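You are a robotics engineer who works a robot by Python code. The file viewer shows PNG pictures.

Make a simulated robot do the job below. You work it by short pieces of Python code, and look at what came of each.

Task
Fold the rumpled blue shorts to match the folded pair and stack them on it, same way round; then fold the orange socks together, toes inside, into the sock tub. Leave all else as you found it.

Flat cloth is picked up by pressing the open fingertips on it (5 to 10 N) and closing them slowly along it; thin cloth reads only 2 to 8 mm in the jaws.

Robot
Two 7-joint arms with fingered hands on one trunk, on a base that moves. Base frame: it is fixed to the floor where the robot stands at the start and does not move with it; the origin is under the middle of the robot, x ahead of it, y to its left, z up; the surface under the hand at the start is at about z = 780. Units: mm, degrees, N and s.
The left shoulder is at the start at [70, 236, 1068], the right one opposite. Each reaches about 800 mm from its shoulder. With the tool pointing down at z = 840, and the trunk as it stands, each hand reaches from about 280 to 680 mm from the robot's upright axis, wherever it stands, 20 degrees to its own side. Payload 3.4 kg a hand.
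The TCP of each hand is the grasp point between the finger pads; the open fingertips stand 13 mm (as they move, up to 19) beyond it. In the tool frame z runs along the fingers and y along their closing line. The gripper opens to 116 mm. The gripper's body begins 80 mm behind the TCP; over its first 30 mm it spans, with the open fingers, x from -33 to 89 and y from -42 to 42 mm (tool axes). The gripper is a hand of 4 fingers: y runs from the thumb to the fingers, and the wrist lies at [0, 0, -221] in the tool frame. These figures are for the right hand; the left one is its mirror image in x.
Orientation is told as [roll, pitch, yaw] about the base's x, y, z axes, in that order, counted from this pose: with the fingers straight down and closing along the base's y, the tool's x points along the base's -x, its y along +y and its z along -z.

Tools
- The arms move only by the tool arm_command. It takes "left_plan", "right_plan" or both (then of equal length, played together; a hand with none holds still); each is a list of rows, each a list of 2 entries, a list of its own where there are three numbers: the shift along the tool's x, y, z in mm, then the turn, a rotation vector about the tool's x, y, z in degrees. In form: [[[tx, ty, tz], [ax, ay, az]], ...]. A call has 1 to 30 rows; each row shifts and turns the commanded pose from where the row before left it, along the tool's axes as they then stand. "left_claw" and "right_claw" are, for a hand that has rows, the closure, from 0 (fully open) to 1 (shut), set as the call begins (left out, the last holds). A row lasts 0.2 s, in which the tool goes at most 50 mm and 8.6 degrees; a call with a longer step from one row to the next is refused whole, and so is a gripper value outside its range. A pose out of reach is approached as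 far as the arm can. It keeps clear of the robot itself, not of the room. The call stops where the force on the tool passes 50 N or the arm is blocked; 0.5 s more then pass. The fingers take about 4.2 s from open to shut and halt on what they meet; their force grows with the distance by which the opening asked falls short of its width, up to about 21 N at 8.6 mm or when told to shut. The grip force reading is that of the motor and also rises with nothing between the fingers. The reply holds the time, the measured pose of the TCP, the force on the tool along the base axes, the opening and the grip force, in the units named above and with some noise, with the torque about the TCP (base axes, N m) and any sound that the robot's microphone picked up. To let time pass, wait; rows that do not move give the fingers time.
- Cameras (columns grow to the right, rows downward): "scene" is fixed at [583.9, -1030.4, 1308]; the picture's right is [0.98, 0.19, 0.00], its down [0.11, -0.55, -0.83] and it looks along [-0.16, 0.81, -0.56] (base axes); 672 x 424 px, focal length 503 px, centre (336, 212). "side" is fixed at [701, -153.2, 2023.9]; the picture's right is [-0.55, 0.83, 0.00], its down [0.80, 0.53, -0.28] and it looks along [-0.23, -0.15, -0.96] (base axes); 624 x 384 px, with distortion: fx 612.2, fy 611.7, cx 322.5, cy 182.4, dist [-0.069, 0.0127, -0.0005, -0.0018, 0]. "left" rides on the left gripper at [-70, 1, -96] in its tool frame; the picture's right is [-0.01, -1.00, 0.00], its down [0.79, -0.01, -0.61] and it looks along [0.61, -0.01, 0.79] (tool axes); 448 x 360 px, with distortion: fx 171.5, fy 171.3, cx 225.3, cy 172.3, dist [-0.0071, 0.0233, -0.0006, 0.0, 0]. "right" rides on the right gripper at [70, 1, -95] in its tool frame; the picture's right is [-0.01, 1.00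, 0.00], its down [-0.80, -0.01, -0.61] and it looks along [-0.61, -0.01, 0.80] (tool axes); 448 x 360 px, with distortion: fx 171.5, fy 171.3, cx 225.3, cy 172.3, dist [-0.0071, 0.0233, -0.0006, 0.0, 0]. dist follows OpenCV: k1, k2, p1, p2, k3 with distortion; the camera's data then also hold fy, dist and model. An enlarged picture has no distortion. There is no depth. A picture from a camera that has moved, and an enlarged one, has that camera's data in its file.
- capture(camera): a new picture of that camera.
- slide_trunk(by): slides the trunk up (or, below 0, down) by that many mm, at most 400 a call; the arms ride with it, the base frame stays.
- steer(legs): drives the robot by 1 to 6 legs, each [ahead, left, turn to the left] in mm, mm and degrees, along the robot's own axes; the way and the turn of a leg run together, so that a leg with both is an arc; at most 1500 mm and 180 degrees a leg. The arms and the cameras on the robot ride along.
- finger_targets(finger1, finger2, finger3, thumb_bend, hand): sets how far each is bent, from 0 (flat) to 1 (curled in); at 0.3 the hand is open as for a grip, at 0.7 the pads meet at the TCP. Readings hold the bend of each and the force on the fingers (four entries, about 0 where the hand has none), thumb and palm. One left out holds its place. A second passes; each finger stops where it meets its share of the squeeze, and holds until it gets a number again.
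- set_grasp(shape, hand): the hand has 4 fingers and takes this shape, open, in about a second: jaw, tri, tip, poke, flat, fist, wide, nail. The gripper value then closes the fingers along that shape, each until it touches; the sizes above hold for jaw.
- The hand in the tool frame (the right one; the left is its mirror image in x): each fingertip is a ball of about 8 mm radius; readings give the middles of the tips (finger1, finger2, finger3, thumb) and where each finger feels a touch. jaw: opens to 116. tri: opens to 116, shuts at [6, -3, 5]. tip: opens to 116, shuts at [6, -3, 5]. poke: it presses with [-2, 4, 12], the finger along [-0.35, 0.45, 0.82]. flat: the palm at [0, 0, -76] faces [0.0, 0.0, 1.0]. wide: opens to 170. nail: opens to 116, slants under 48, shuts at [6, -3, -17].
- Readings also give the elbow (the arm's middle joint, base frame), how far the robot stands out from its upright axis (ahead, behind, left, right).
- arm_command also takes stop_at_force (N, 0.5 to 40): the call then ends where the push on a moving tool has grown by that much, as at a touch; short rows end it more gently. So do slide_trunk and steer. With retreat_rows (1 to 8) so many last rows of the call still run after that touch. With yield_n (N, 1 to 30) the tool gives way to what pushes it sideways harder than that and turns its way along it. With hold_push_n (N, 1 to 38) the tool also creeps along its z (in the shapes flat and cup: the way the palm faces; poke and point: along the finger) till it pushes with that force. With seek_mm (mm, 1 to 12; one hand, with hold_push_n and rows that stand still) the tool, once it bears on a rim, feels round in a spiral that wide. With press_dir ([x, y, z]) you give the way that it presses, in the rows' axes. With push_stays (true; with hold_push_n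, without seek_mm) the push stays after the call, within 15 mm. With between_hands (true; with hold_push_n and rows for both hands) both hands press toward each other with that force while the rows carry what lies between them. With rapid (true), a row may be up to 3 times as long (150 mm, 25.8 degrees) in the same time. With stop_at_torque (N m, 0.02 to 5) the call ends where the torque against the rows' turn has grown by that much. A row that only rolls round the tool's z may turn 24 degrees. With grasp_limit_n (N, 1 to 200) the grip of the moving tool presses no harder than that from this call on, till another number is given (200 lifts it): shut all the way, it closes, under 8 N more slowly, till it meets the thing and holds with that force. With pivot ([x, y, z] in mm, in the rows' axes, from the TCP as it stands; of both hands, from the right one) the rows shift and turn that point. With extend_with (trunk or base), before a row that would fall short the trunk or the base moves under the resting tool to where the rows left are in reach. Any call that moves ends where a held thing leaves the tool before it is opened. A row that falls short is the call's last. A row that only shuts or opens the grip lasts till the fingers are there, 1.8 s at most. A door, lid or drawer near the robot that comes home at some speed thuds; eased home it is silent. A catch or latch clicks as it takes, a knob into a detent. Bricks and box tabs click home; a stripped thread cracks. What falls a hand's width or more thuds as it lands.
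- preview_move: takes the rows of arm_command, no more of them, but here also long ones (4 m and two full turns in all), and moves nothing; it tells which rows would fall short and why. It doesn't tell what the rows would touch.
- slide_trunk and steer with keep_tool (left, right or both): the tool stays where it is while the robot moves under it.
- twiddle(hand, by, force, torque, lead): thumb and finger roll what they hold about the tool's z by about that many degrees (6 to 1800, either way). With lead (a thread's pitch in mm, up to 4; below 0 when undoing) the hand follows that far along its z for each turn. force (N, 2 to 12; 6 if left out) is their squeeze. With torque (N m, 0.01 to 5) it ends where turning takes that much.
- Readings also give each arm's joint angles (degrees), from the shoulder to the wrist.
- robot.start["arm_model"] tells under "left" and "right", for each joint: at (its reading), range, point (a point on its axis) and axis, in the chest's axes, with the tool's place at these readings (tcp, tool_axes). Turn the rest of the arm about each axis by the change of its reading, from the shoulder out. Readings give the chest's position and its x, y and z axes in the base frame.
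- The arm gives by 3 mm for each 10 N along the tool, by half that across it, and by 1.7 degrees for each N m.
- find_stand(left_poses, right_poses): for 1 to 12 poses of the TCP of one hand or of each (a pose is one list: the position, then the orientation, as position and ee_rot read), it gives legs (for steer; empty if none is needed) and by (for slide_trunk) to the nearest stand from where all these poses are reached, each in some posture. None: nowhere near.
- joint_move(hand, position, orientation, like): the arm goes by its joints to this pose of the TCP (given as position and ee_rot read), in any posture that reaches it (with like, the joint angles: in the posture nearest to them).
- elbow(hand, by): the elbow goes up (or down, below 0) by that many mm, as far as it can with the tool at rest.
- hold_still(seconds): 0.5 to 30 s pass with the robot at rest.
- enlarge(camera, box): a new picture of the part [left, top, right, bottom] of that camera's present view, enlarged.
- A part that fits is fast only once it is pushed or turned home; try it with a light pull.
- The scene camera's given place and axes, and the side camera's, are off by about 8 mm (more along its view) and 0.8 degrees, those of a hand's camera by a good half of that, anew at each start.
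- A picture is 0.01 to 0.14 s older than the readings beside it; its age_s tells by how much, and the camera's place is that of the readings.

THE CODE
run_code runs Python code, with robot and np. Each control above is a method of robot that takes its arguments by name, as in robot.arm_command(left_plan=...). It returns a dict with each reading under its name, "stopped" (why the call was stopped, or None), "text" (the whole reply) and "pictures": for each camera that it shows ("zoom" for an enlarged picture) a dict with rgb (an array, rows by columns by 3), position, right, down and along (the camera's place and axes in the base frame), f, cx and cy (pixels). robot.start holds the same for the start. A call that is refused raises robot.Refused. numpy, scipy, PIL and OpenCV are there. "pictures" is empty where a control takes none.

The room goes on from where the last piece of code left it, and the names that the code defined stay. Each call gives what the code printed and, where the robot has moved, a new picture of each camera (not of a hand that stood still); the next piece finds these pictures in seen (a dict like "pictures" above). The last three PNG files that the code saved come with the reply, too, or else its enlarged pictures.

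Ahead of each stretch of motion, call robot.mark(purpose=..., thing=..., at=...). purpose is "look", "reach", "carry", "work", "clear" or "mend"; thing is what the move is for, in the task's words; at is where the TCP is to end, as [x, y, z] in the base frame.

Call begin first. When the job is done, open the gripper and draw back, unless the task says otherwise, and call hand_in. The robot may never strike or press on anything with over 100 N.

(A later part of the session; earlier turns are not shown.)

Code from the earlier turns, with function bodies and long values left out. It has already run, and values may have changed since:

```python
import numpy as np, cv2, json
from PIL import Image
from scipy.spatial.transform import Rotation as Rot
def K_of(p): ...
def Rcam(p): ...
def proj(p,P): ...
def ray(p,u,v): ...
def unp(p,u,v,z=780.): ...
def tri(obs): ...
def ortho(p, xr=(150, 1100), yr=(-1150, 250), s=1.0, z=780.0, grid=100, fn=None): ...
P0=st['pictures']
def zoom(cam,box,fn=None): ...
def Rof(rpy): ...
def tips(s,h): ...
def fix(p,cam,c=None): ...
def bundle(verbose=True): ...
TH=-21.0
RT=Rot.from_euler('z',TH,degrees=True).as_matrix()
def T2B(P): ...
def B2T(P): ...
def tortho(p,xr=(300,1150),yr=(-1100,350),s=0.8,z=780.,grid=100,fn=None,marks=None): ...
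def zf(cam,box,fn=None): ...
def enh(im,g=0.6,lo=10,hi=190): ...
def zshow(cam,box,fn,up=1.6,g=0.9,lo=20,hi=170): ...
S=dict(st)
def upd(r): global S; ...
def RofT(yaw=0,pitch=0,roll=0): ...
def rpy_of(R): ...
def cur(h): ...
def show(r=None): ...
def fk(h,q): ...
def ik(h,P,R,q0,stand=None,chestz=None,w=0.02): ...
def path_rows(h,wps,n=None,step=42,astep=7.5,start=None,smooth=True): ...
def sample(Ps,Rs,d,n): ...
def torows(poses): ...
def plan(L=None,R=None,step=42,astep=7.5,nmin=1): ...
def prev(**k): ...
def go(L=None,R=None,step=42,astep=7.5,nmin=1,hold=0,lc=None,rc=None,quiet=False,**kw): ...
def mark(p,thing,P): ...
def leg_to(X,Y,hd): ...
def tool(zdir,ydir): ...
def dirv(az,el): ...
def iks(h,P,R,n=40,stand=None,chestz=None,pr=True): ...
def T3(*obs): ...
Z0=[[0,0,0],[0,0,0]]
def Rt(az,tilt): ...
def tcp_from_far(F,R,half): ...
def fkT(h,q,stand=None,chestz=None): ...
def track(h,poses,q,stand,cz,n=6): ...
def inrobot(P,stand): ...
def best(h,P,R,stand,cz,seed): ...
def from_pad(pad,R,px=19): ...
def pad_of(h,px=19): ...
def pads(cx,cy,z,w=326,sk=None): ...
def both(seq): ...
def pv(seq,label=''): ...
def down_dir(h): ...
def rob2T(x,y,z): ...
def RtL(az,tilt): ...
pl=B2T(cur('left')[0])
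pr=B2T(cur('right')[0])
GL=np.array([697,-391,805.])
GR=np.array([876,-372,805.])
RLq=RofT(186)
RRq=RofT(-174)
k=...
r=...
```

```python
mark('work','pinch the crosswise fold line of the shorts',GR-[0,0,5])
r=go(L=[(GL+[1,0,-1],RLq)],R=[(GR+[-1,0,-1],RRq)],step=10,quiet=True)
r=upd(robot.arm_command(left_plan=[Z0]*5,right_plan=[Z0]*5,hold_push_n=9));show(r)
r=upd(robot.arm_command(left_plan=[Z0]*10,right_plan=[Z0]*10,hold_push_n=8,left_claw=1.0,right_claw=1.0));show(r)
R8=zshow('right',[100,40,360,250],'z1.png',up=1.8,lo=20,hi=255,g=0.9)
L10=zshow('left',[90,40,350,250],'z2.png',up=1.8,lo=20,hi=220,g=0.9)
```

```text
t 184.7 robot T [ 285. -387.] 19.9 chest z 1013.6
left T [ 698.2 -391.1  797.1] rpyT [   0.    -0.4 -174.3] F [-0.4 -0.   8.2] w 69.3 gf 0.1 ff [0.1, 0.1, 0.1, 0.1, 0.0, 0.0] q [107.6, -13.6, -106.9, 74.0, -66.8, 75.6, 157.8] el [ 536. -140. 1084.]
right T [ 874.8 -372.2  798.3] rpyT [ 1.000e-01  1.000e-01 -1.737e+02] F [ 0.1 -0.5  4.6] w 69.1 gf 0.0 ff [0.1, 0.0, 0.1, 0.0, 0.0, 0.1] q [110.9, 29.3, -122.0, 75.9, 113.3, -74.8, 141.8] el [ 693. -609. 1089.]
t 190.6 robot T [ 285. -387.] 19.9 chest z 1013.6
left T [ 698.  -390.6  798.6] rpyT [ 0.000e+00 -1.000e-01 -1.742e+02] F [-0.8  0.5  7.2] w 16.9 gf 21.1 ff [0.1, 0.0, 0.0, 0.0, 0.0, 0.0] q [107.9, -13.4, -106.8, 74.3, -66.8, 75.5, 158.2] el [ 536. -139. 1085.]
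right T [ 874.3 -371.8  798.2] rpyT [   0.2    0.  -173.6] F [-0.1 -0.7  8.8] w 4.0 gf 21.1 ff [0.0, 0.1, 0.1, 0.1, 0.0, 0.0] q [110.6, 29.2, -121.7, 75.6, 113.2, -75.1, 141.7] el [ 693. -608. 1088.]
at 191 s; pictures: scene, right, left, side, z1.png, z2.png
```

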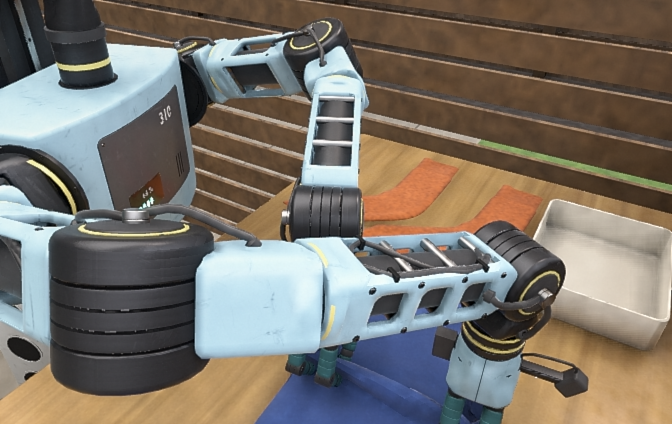

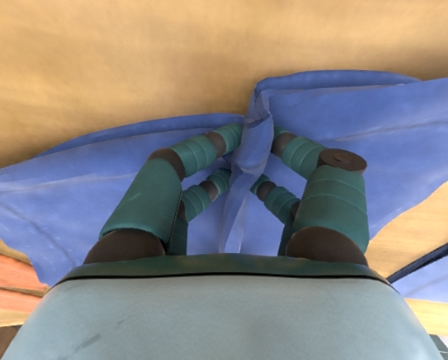

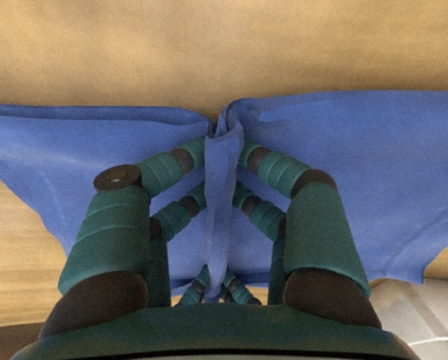

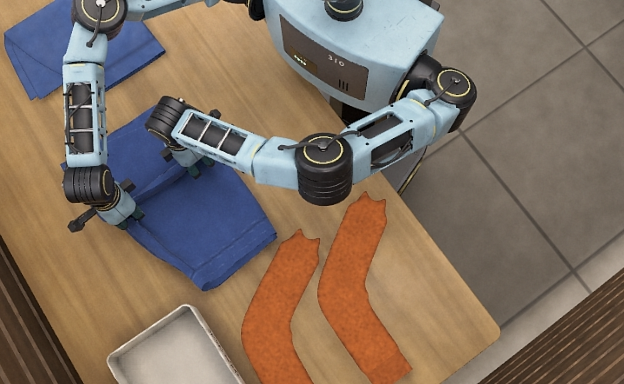

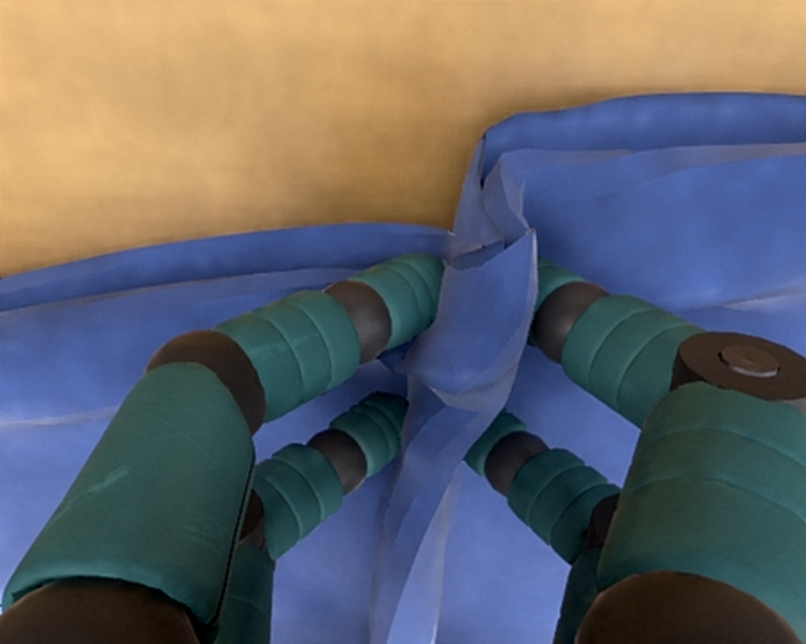

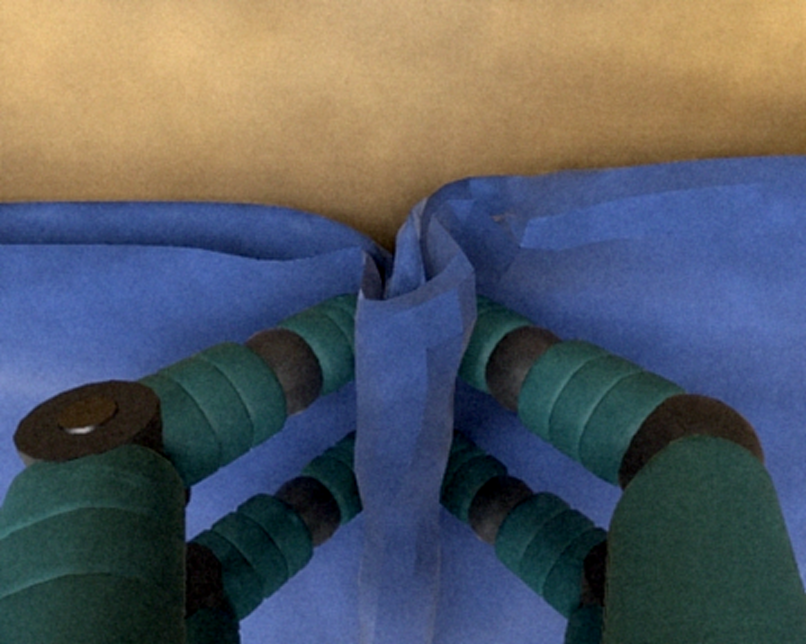

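```python
mark('work','fold the shorts crosswise by lifting the fold line',[875,-372,950])
r=upd(robot.slide_trunk(by=150));show(r)
R8=zshow('right',[100,0,360,250],'z1.png',up=1.8,lo=20,hi=255,g=0.9)
L10=zshow('left',[90,0,350,250],'z2.png',up=1.8,lo=20,hi=220,g=0.9)
```

```text
t 193.0 robot T [ 285. -387.] 19.9 chest z 1165.5
left T [ 698.4 -391.   944.6] rpyT [   0.    -0.3 -174.2] F [ 0.3 -0.8 -1.3] w 16.7 gf 21.0 ff [0.0, 0.0, 0.0, 0.0, 0.0, 0.1] q [107.3, -13.4, -107.0, 74.7, -67.4, 75.2, 158.6] el [ 536. -139. 1235.]
right T [ 875.  -372.6  943.9] rpyT [ 1.000e-01 -0.000e+00 -1.737e+02] F [-0.2  0.2 -1. ] w 3.4 gf 21.0 ff [0.0, 0.0, 0.0, 0.0, 0.0, 0.0] q [110.1, 29.7, -121.6, 76.4, 112.5, -74.6, 142.2] el [ 694. -610. 1238.]
at 193 s; pictures: scene, right, left, side, z1.png, z2.png
```

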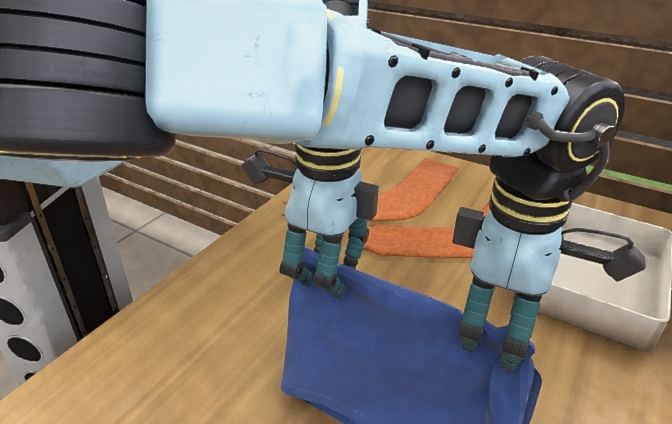

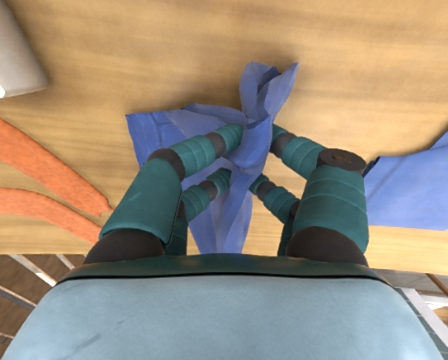

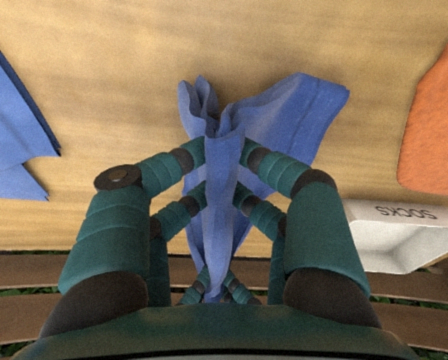

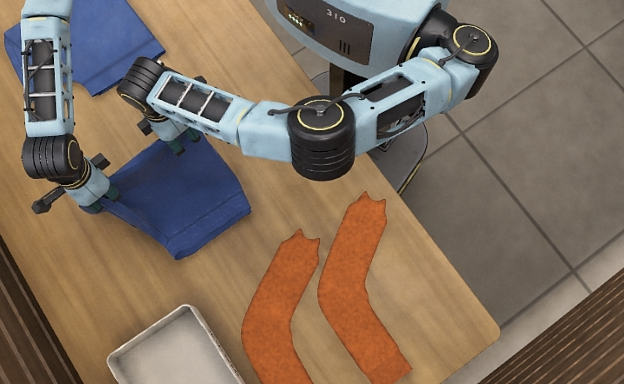

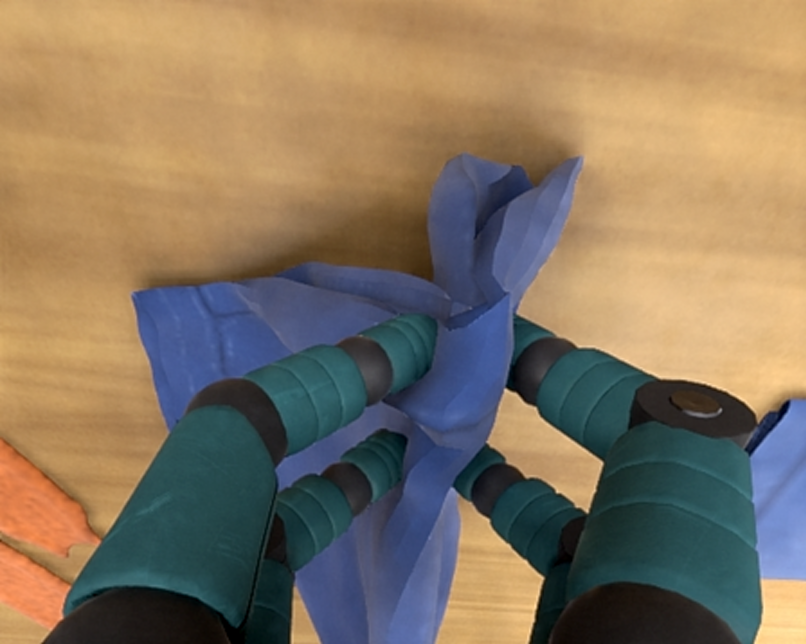

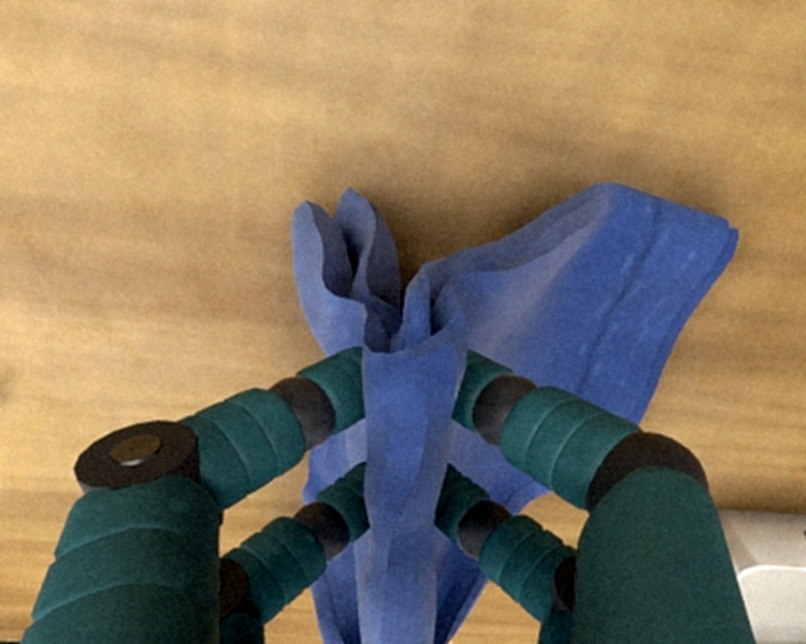

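```python
def Rfold(az,tilt):
    "ridge along az, fingers leaning toward +Y by tilt"
    e=dirv(az,0);n=dirv(az+90,0);t=np.radians(tilt)
    z=n*np.sin(t)+np.array([0,0,-np.cos(t)]);return tool(z,np.cross(z,e))
def layposes(seq,cx=764.5,az=2.):
    L=[];R=[]
    for y,z,tl,tr in seq:
        c=np.array([cx-(y+902)*np.tan(np.radians(az)),y,z]);d=dirv(az,0)*89
        L.append((c-d,Rfold(az,tl)));R.append((c+d,Rfold(az,tr)))
    return L,R
def emul(W,stand,dz=0):
    x,y,hd=S['robot x, y, heading'];c=B2T([x,y,0]);a=(hd-TH)-stand[2];Q=Rot.from_euler('z',a,degrees=True).as_matrix()
    return [(Q@(P-np.array([stand[0],stand[1],0]))+c-[0,0,dz],Q@R) for P,R in W]
print(rpy_of(RT.T@Rfold(2,10)))
SEQ=[(-660,1075,18,20),(-668,1048,18,20),(-715,990,16,20),(-775,955,15,18),(-840,900,12,16),(-890,845,10,14),(-902,822,10,14)]
for stand in [(330,-860,15),(330,-880,15),(340,-880,10),(320,-880,20),(350,-900,15)]:
    L,R=layposes(SEQ);pl=plan(L=emul(L,stand),R=emul(R,stand),step=40)
    r=robot.preview_move(**pl);print(stand,len(pl['left_plan']),r['text'].split('\nleft fingertips')[0][:330])
```

```text
[ -10.    0. -178.]
(330, -860, 15) 17 left hand would fall short: row 17 (row 17: the arm would meet the robot's body; short by 25.0 mm and 0.0 degrees; another posture of the arm reaches the last pose; with extend_with the robot looks for a place from which the rows are in reach)
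(330, -880, 15) 17 every row is in reach
(340, -880, 10) 18 left hand would fall short: row 18 (row 18: the arm would meet the robot's body; short by 35.0 mm and 0.0 degrees; another posture of the arm reaches the last pose; with extend_with the robot looks for a place from which the rows are in reach)
(320, -880, 20) 16 every row is in reach
(350, -900, 15) 17 left hand would fall short: row 17 (row 17: the arm would meet the robot's body; short by 27.0 mm and 0.0 degrees; another posture of the arm reaches the last pose; with extend_with the robot looks for a place from which the rows are in reach)
at 193 s; pictures: scene, side
```

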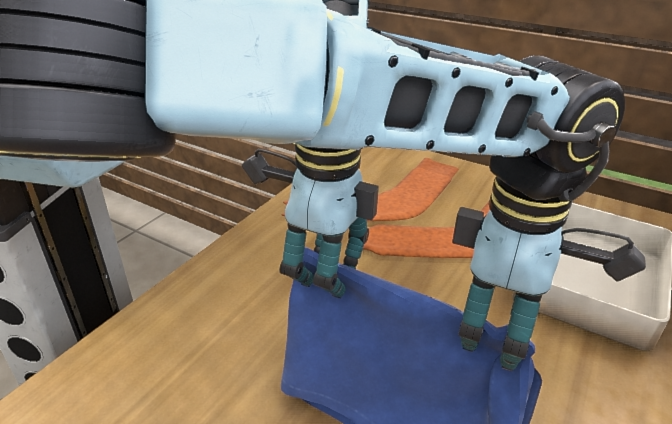

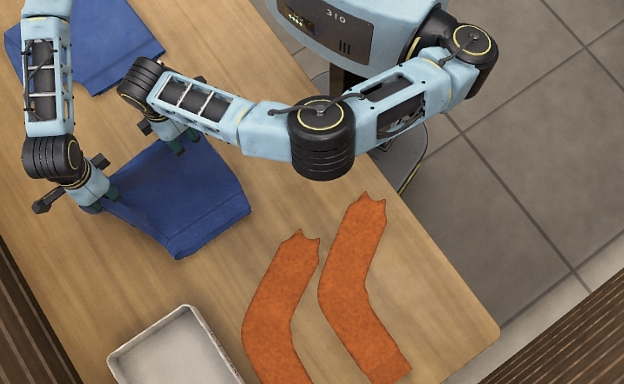

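```python
cp=fix(P0['scene'],'scene')['position'];print(B2T(cp))
n=0
for nm in ['L3','L4','L5','L6','L7','L8','L9','PL','R3','R4','R6','sd']:
    p=globals()[nm];uv=proj(p,cp);H,W_=p['rgb'].shape[:2];ok=0<=uv[0]<W_ and 0<=uv[1]<H
    print(nm,uv.round(),ok)
    if ok and n<3:
        im=p['rgb'].copy();cv2.circle(im,(int(uv[0]),int(uv[1])),14,(255,0,0),1);n+=1
        Image.fromarray(cv2.resize(im,None,fx=2,fy=2)).save(f'z{n}.png')
for stand in [(320,-890,20),(312,-880,20),(328,-885,20)]:
    L,R=layposes(SEQ);pl=plan(L=emul(L,stand),R=emul(R,stand),step=40)
    r=robot.preview_move(**pl);print(stand,len(pl['left_plan']),r['text'].split('\nleft fingertips')[0][:230])
```

```text
[ 917.1739619  -737.95198908 1302.08826543]
L3 [418. 847.] False
L4 [491. 442.] False
L5 [201. 374.] False
L6 [149. 307.] True
L7 [124. 338.] True
L8 [197. 302.] True
L9 [ 56. 432.] False
PL [186. 316.] True
R3 [-10000. -10000.] False
R4 [-10000. -10000.] False
R6 [536. 838.] False
sd [-122.  -51.] False
(320, -890, 20) 16 every row is in reach
(312, -880, 20) 16 every row is in reach
(328, -885, 20) 16 every row is in reach
at 193 s; pictures: scene, side, z1.png, z2.png, z3.png
```

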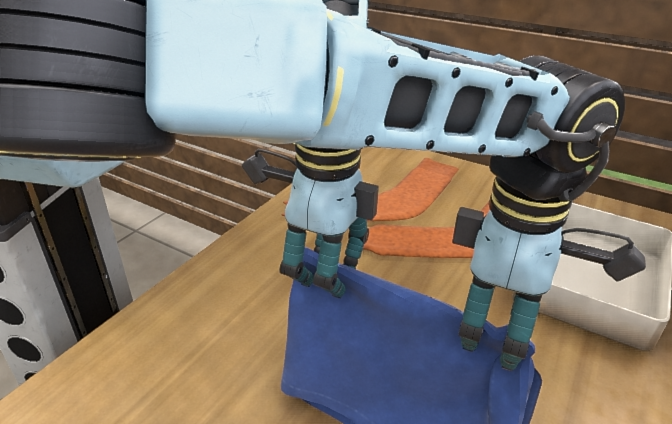

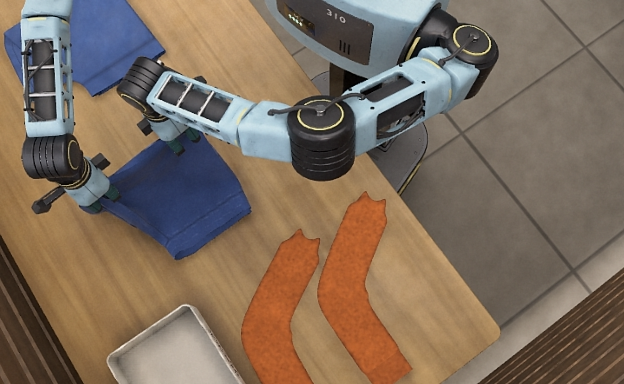

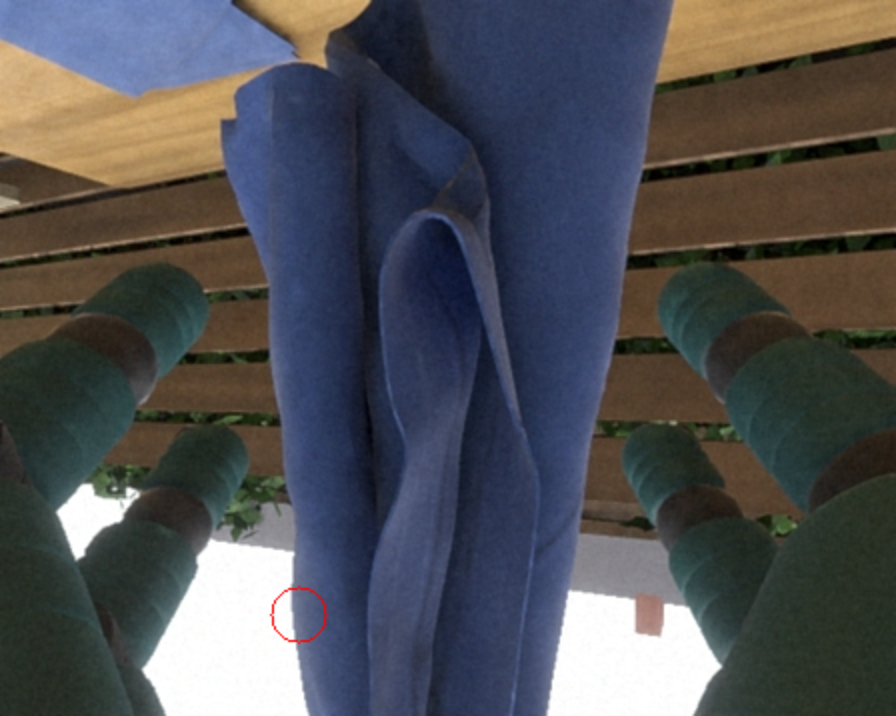

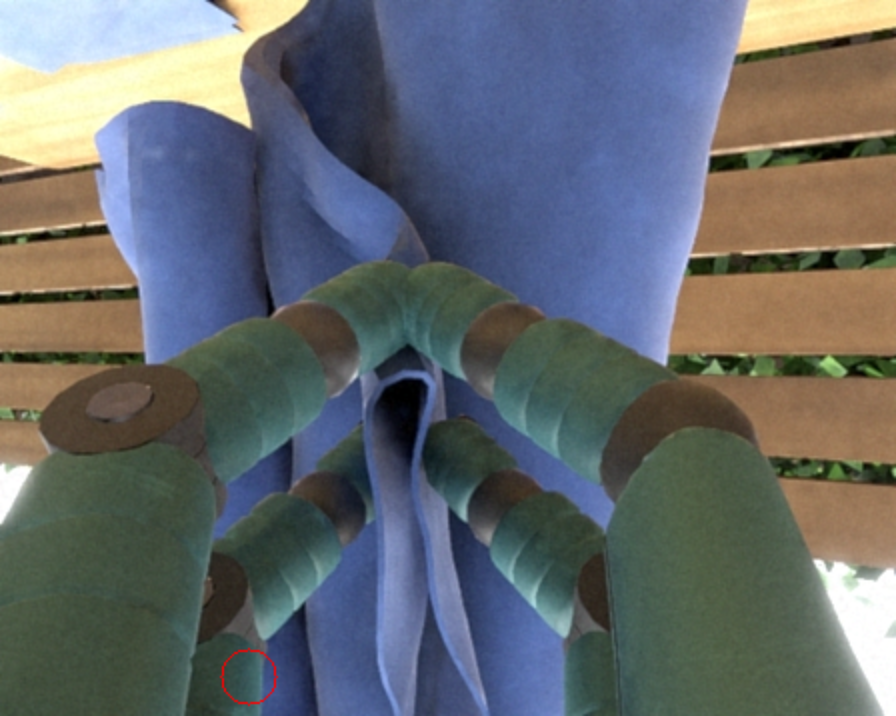

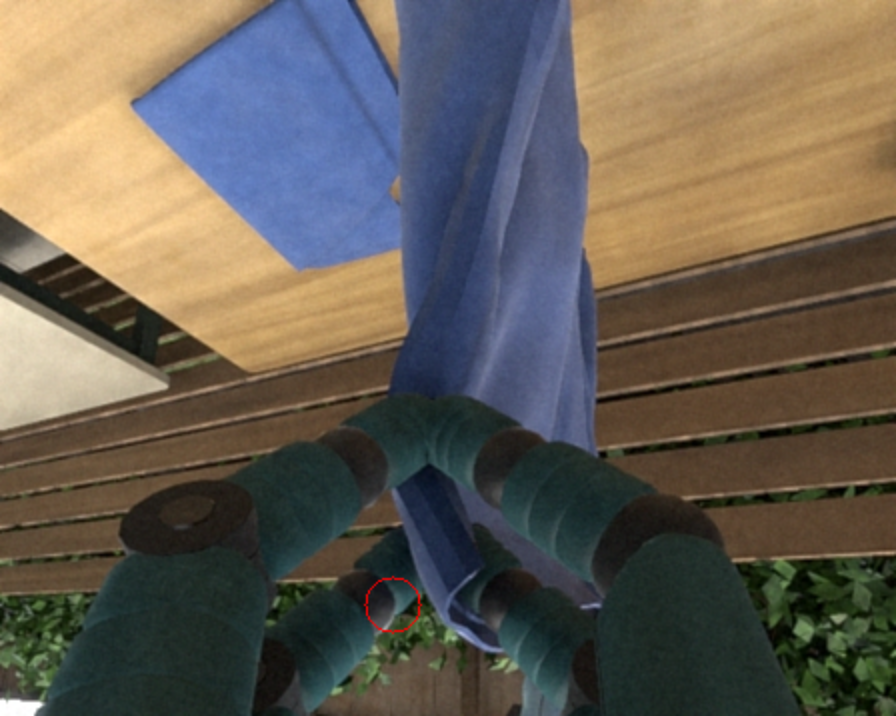

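```python
STAND=(320,-885,20)
L,R=layposes([(-655,1082,18,20)])
k=dict(L=emul(L,STAND),R=emul(R,STAND),step=30)
print(k['L'][0][0].round(),k['R'][0][0].round())
r=prev(**k)
if 'short' not in r['text']:
    mark('carry','folded shorts to the folded pair',R[0][0])
    r=go(**k)
    if not r['stopped']:
        r=upd(robot.steer(legs=[leg_to(*STAND)]));show(r)
        r=upd(robot.hold_still(seconds=1.5))
        R8=zshow('right',[100,0,360,250],'z1.png',up=1.8,lo=20,hi=255,g=0.9)
        L10=zshow('left',[90,0,350,250],'z2.png',up=1.8,lo=20,hi=220,g=0.9)
        S7=zshow('side',[0,0,240,150],'z3.png',up=1.7,lo=10,hi=150,g=0.8)
```

```text
[ 632. -161. 1082.] [ 810. -155. 1082.]
10 rows: every row is in reach
left fingertips at the last pose, as now bent (base frame): [[510.0, -379.0, 1079.0], [546.0, -392.0, 1078.0], [552.0, -374.0, 1084.0], [518.0, -360.0, 1084.0]]
right fingertips at the last pose, as now bent (base frame): [[711.0, -464.0, 1072.0], [677.0, -446.0, 1074.0], [684.0, -427.0, 1081.0], [717.0, -446.0, 1081.0]]
t 197.0 robot T [ 285. -387.] 19.9 chest z 1164.0
left T [ 631.1 -161.5 1083.1] rpyT [ -17.7    0.  -177.8] F [ 2.3 -0.4 -1.1] w 14.6 gf 21.7 ff [0.0, 0.1, 0.0, 0.2, 0.0, 0.0] q [128.9, 22.7, -106.1, 106.1, -64.9, 96.8, 148.2] el [ 441.    6. 1323.]
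right T [ 810.4 -155.  1083.9] rpyT [ -20.1    0.  -178.3] F [-1.1  0.6 -1.1] w 2.5 gf 20.9 ff [0.0, 0.0, 0.0, 0.0, 0.0, 0.0] q [114.0, 7.0, -106.1, 58.0, 125.1, -73.8, 155.1] el [ 671. -504. 1269.]
t 200.4 robot T [ 322. -887.] 20.2 chest z 1164.0
left T [ 662.4 -652.9 1082.6] rpyT [ -17.6    0.  -177.2] F [ 2.  -1.1 -0.9] w 14.6 gf 20.8 ff [0.1, 0.0, 0.0, 0.0, 0.0, 0.0] q [128.9, 22.7, -106.1, 106.0, -64.9, 96.8, 148.2] el [ 470. -489. 1323.]
right T [ 841.5 -644.6 1083.4] rpyT [ -20.     0.  -177.6] F [-0.7  0.3 -0.7] w 2.5 gf 20.9 ff [0.0, 0.0, 0.0, 0.0, 0.1, 0.0] q [114.0, 7.0, -106.1, 58.0, 125.0, -73.8, 155.1] el [ 706. -996. 1269.]
at 203 s; pictures: scene, right, left, side, z1.png, z2.png, z3.png
```

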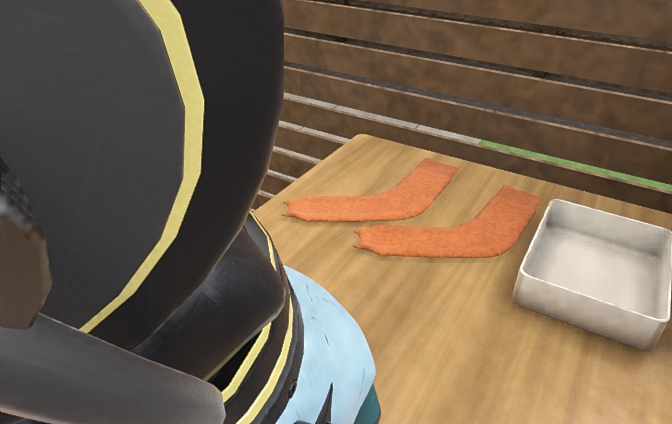

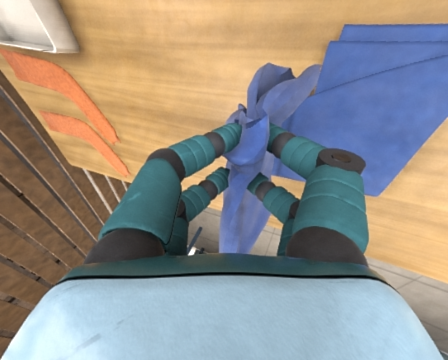

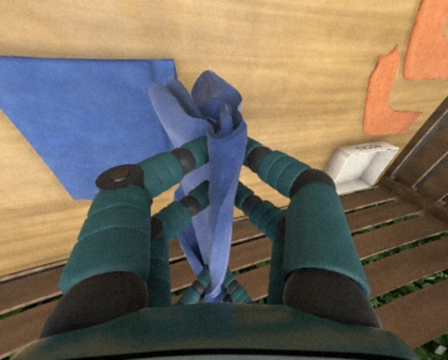

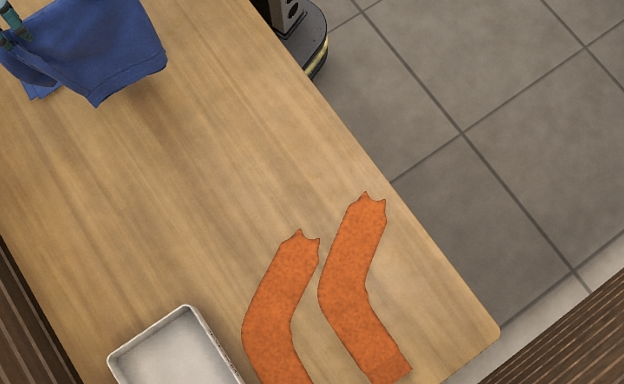

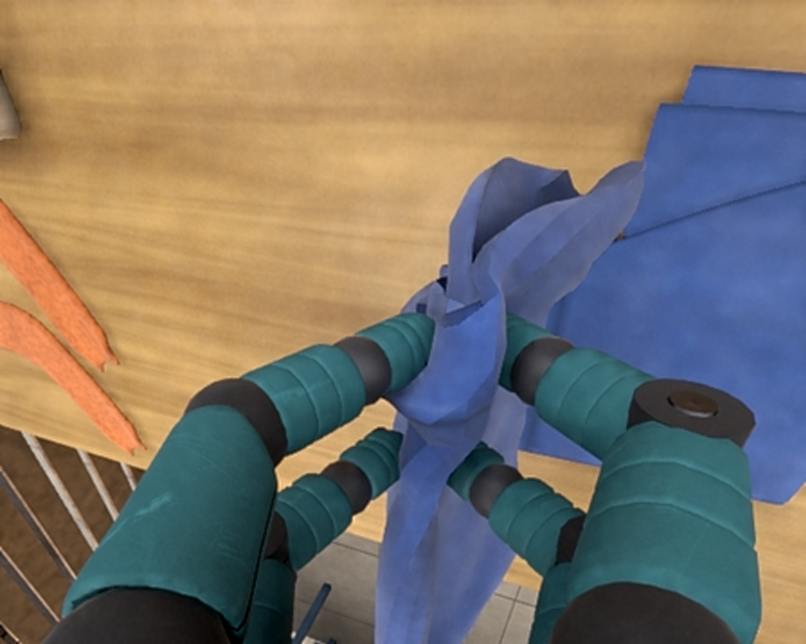

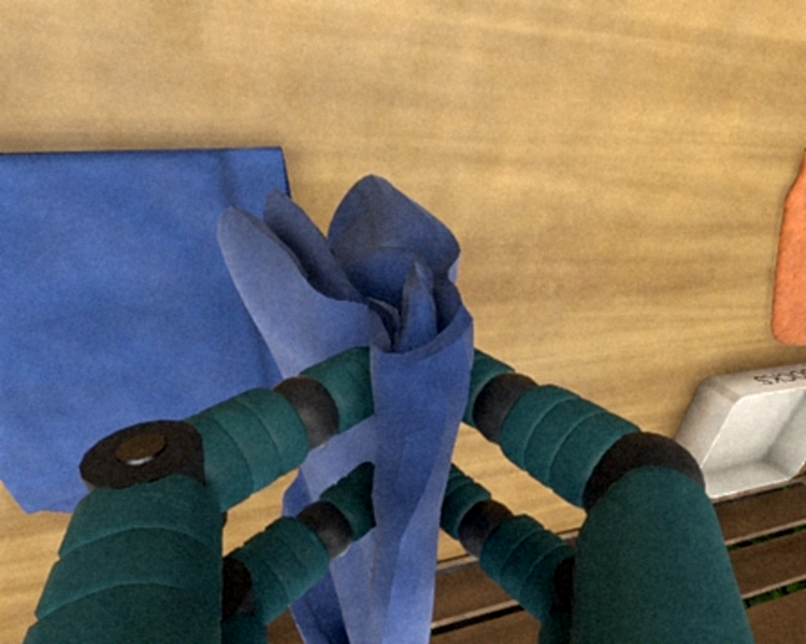

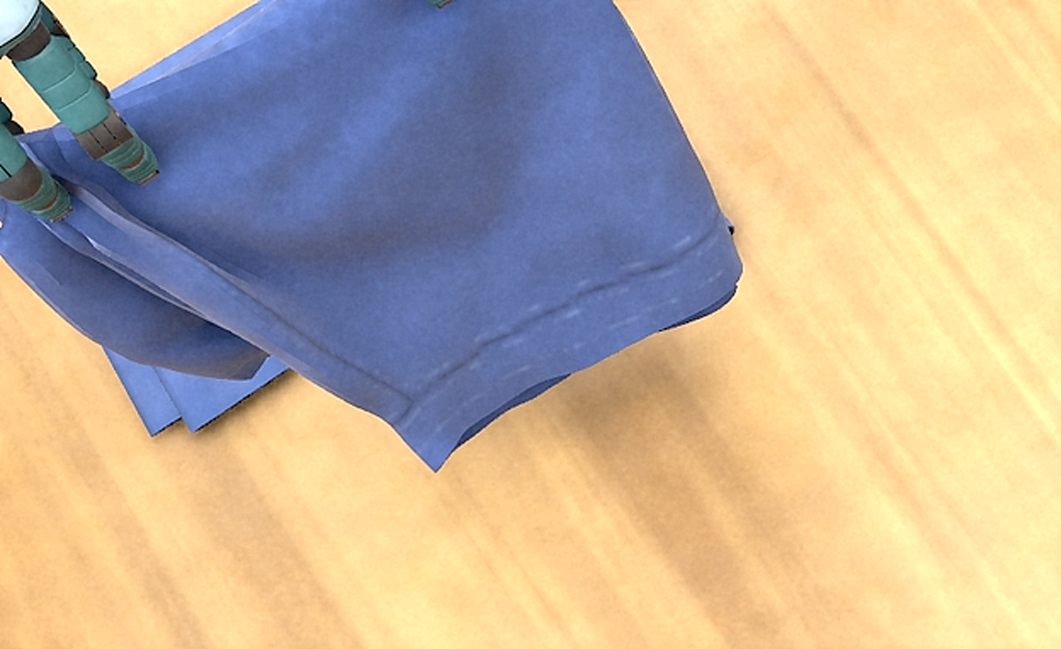

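```python
for nm,p,uv,z in [('outer leg near',L10,(228,210),912),('inner leg near',L10,(275,192),912),('waist near',L10,(370,178),828),('outer leg far',R8,(643,160),897),('inner leg far',R8,(570,172),897),('inner leg far2',R8,(510,158),897),('waist far',R8,(440,272),822)]:
    print(nm,B2T(unp(p,uv[0]/1.8,uv[1]/1.8,z)).round())
T3((R8,440,272,1.8),(S7,437,472,1.7))
print('ref',[B2T(unp(p,u/1.8,v/1.8,z)).round().tolist() for p,u,v,z in [(L10,281,150,792),(R8,694,66,784),(R8,660,104,787)]])
```

```text
outer leg near [ 637. -697.  912.]
inner leg near [ 629. -673.  912.]
waist near [ 631. -605.  828.]
outer leg far [ 888. -706.  897.]
inner leg far [ 881. -674.  897.]
inner leg far2 [ 885. -643.  897.]
waist far [ 798. -594.  822.]
[ 806.7 -596.2  838.7] [[-0.8, -2.9], [2.2, -3.8]]
ref [[619.0, -660.0, 792.0], [927.0, -728.0, 784.0], [908.0, -716.0, 787.0]]
at 203 s; pictures: none, as the robot has not moved
```

```python
L,R=layposes([(-660,1020,18,20),(-674,976,18,20),(-705,959,17,20),(-765,949,16,19),(-805,930,14,17)])
k=dict(L=L,R=R,step=30)
r=prev(**k)
if 'short' not in r['text']:
    mark('carry','lay the folded shorts on the folded pair',[853,-899,824])
    r=go(**k)
    R8=zshow('right',[60,0,360,250],'z1.png',up=1.8,lo=20,hi=255,g=0.9)
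    L10=zshow('left',[90,0,390,250],'z2.png',up=1.8,lo=20,hi=220,g=0.9)
    S7=zshow('side',[0,0,200,125],'z3.png',up=1.7,lo=10,hi=150,g=0.8)
```

```text
9 rows: every row is in reach
left fingertips at the last pose, as now bent (base frame): [[317.0, -997.0, 926.0], [353.0, -1010.0, 925.0], [359.0, -992.0, 930.0], [324.0, -977.0, 930.0]]
right fingertips at the last pose, as now bent (base frame): [[516.0, -1082.0, 919.0], [482.0, -1063.0, 921.0], [489.0, -1045.0, 926.0], [522.0, -1064.0, 927.0]]
t 206.0 robot T [ 322. -887.] 20.2 chest z 1164.1
left T [ 672.4 -809.   929.6] rpyT [-1.430e+01  1.000e-01 -1.777e+02] F [ 0.4 -0.6 -1. ] w 14.6 gf 21.2 ff [0.0, 0.0, 0.1, 0.1, 0.0, 0.0] q [110.9, -6.0, -109.8, 94.8, -73.5, 81.5, 166.0] el [ 559. -600. 1251.]
right T [ 850.  -802.8  929.4] rpyT [-1.720e+01  1.000e-01 -1.781e+02] F [ 0.4  0.6 -0.3] w 2.5 gf 21.1 ff [0.0, 0.0, 0.1, 0.1, 0.0, 0.0] q [109.6, 36.5, -119.7, 93.7, 112.3, -55.9, 156.0] el [  727. -1135.  1230.]
at 206 s; pictures: scene, right, left, side, z1.png, z2.png, z3.png
```

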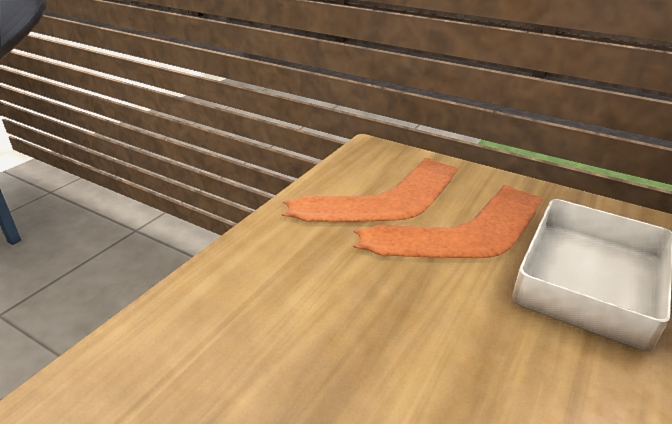

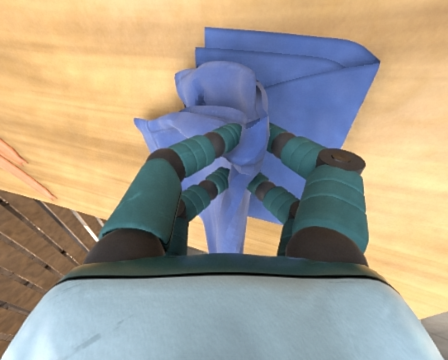

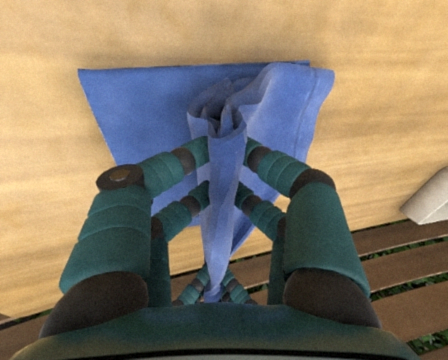

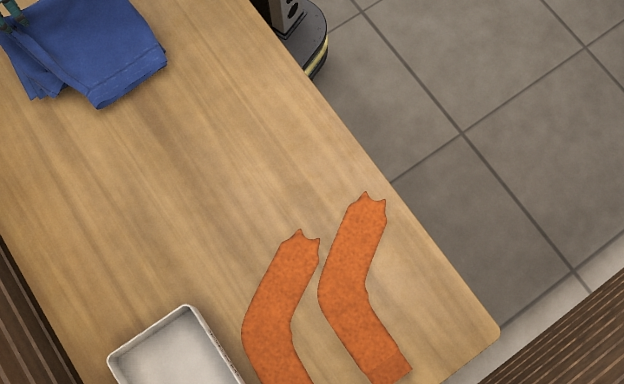

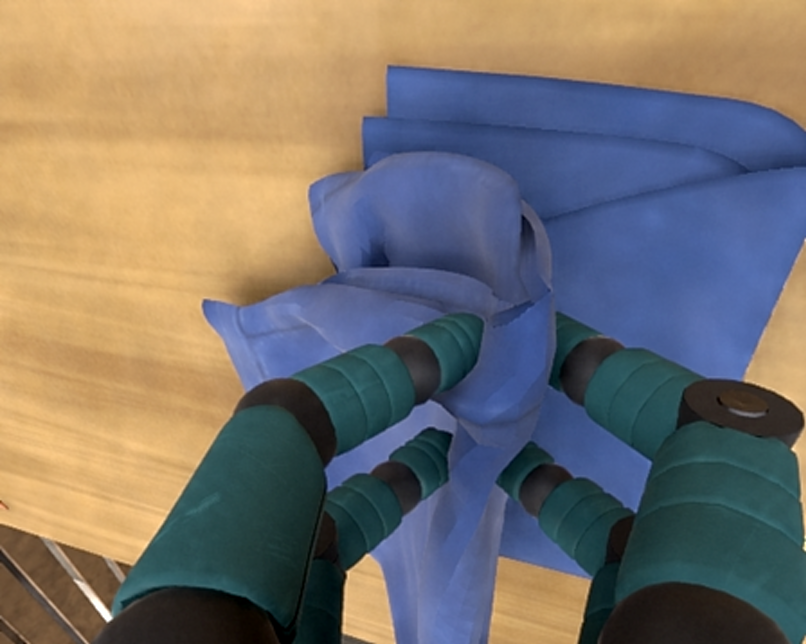

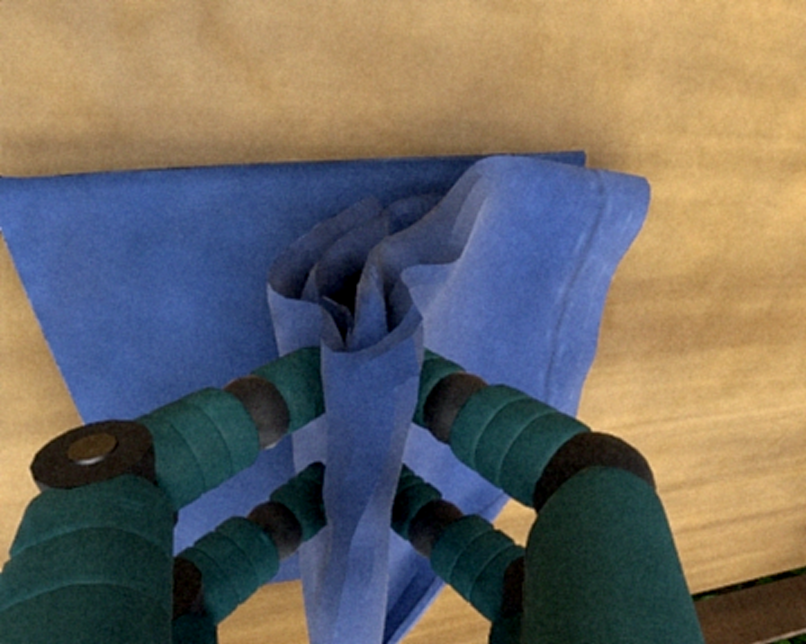

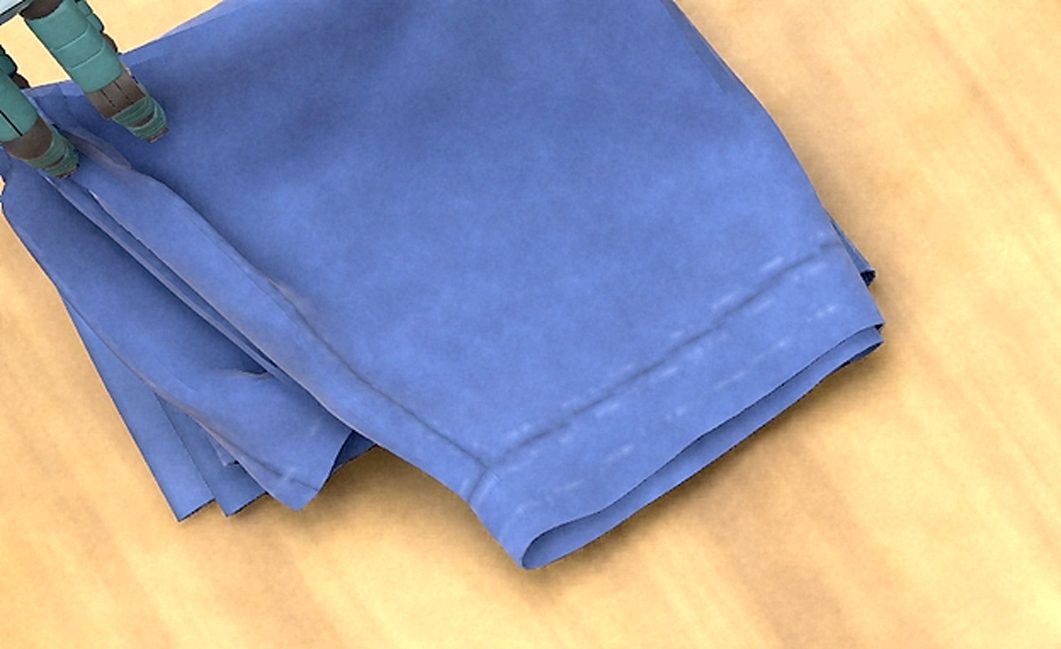

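```python
L,R=layposes([(-852,890,12,15),(-892,846,10,13),(-903,826,10,13)])
k=dict(L=L,R=R,step=24)
r=prev(**k)
if 'short' not in r['text']:
    r=go(**k)
    R8=zshow('right',[20,0,420,250],'z1.png',up=1.8,lo=20,hi=255,g=0.9)
    L10=zshow('left',[60,0,448,250],'z2.png',up=1.8,lo=20,hi=220,g=0.9)
    S7=zf('side',[0,0,180,115]);tortho(S7,xr=(550,980),yr=(-1000,-600),s=2.2,grid=50,fn='o2.png',z=800)
```

```text
6 rows: every row is in reach
left fingertips at the last pose, as now bent (base frame): [[285.0, -1089.0, 823.0], [320.0, -1102.0, 823.0], [327.0, -1084.0, 826.0], [292.0, -1069.0, 825.0]]
right fingertips at the last pose, as now bent (base frame): [[484.0, -1175.0, 818.0], [451.0, -1156.0, 820.0], [457.0, -1137.0, 823.0], [491.0, -1157.0, 824.0]]
t 207.7 robot T [ 322. -887.] 20.2 chest z 1163.5
left T [ 674.7 -905.8  828. ] rpyT [ -10.1   -0.2 -178.4] F [0.7 1.2 3.9] w 14.6 gf 20.7 ff [0.0, 0.0, 0.0, 0.1, 0.0, 0.0] q [90.9, -23.6, -112.7, 73.4, -84.6, 78.1, 167.3] el [ 573. -679. 1156.]
right T [ 852.7 -899.2  827.5] rpyT [ -13.    -0.2 -177.9] F [0.3 1.8 1.2] w 2.3 gf 20.8 ff [0.1, 0.0, 0.0, 0.0, 0.0, 0.0] q [100.8, 47.7, -125.5, 97.1, 101.8, -50.5, 150.2] el [  719. -1184.  1185.]
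at 210 s; pictures: scene, right, left, side, z1.png, z2.png, o2.png
```

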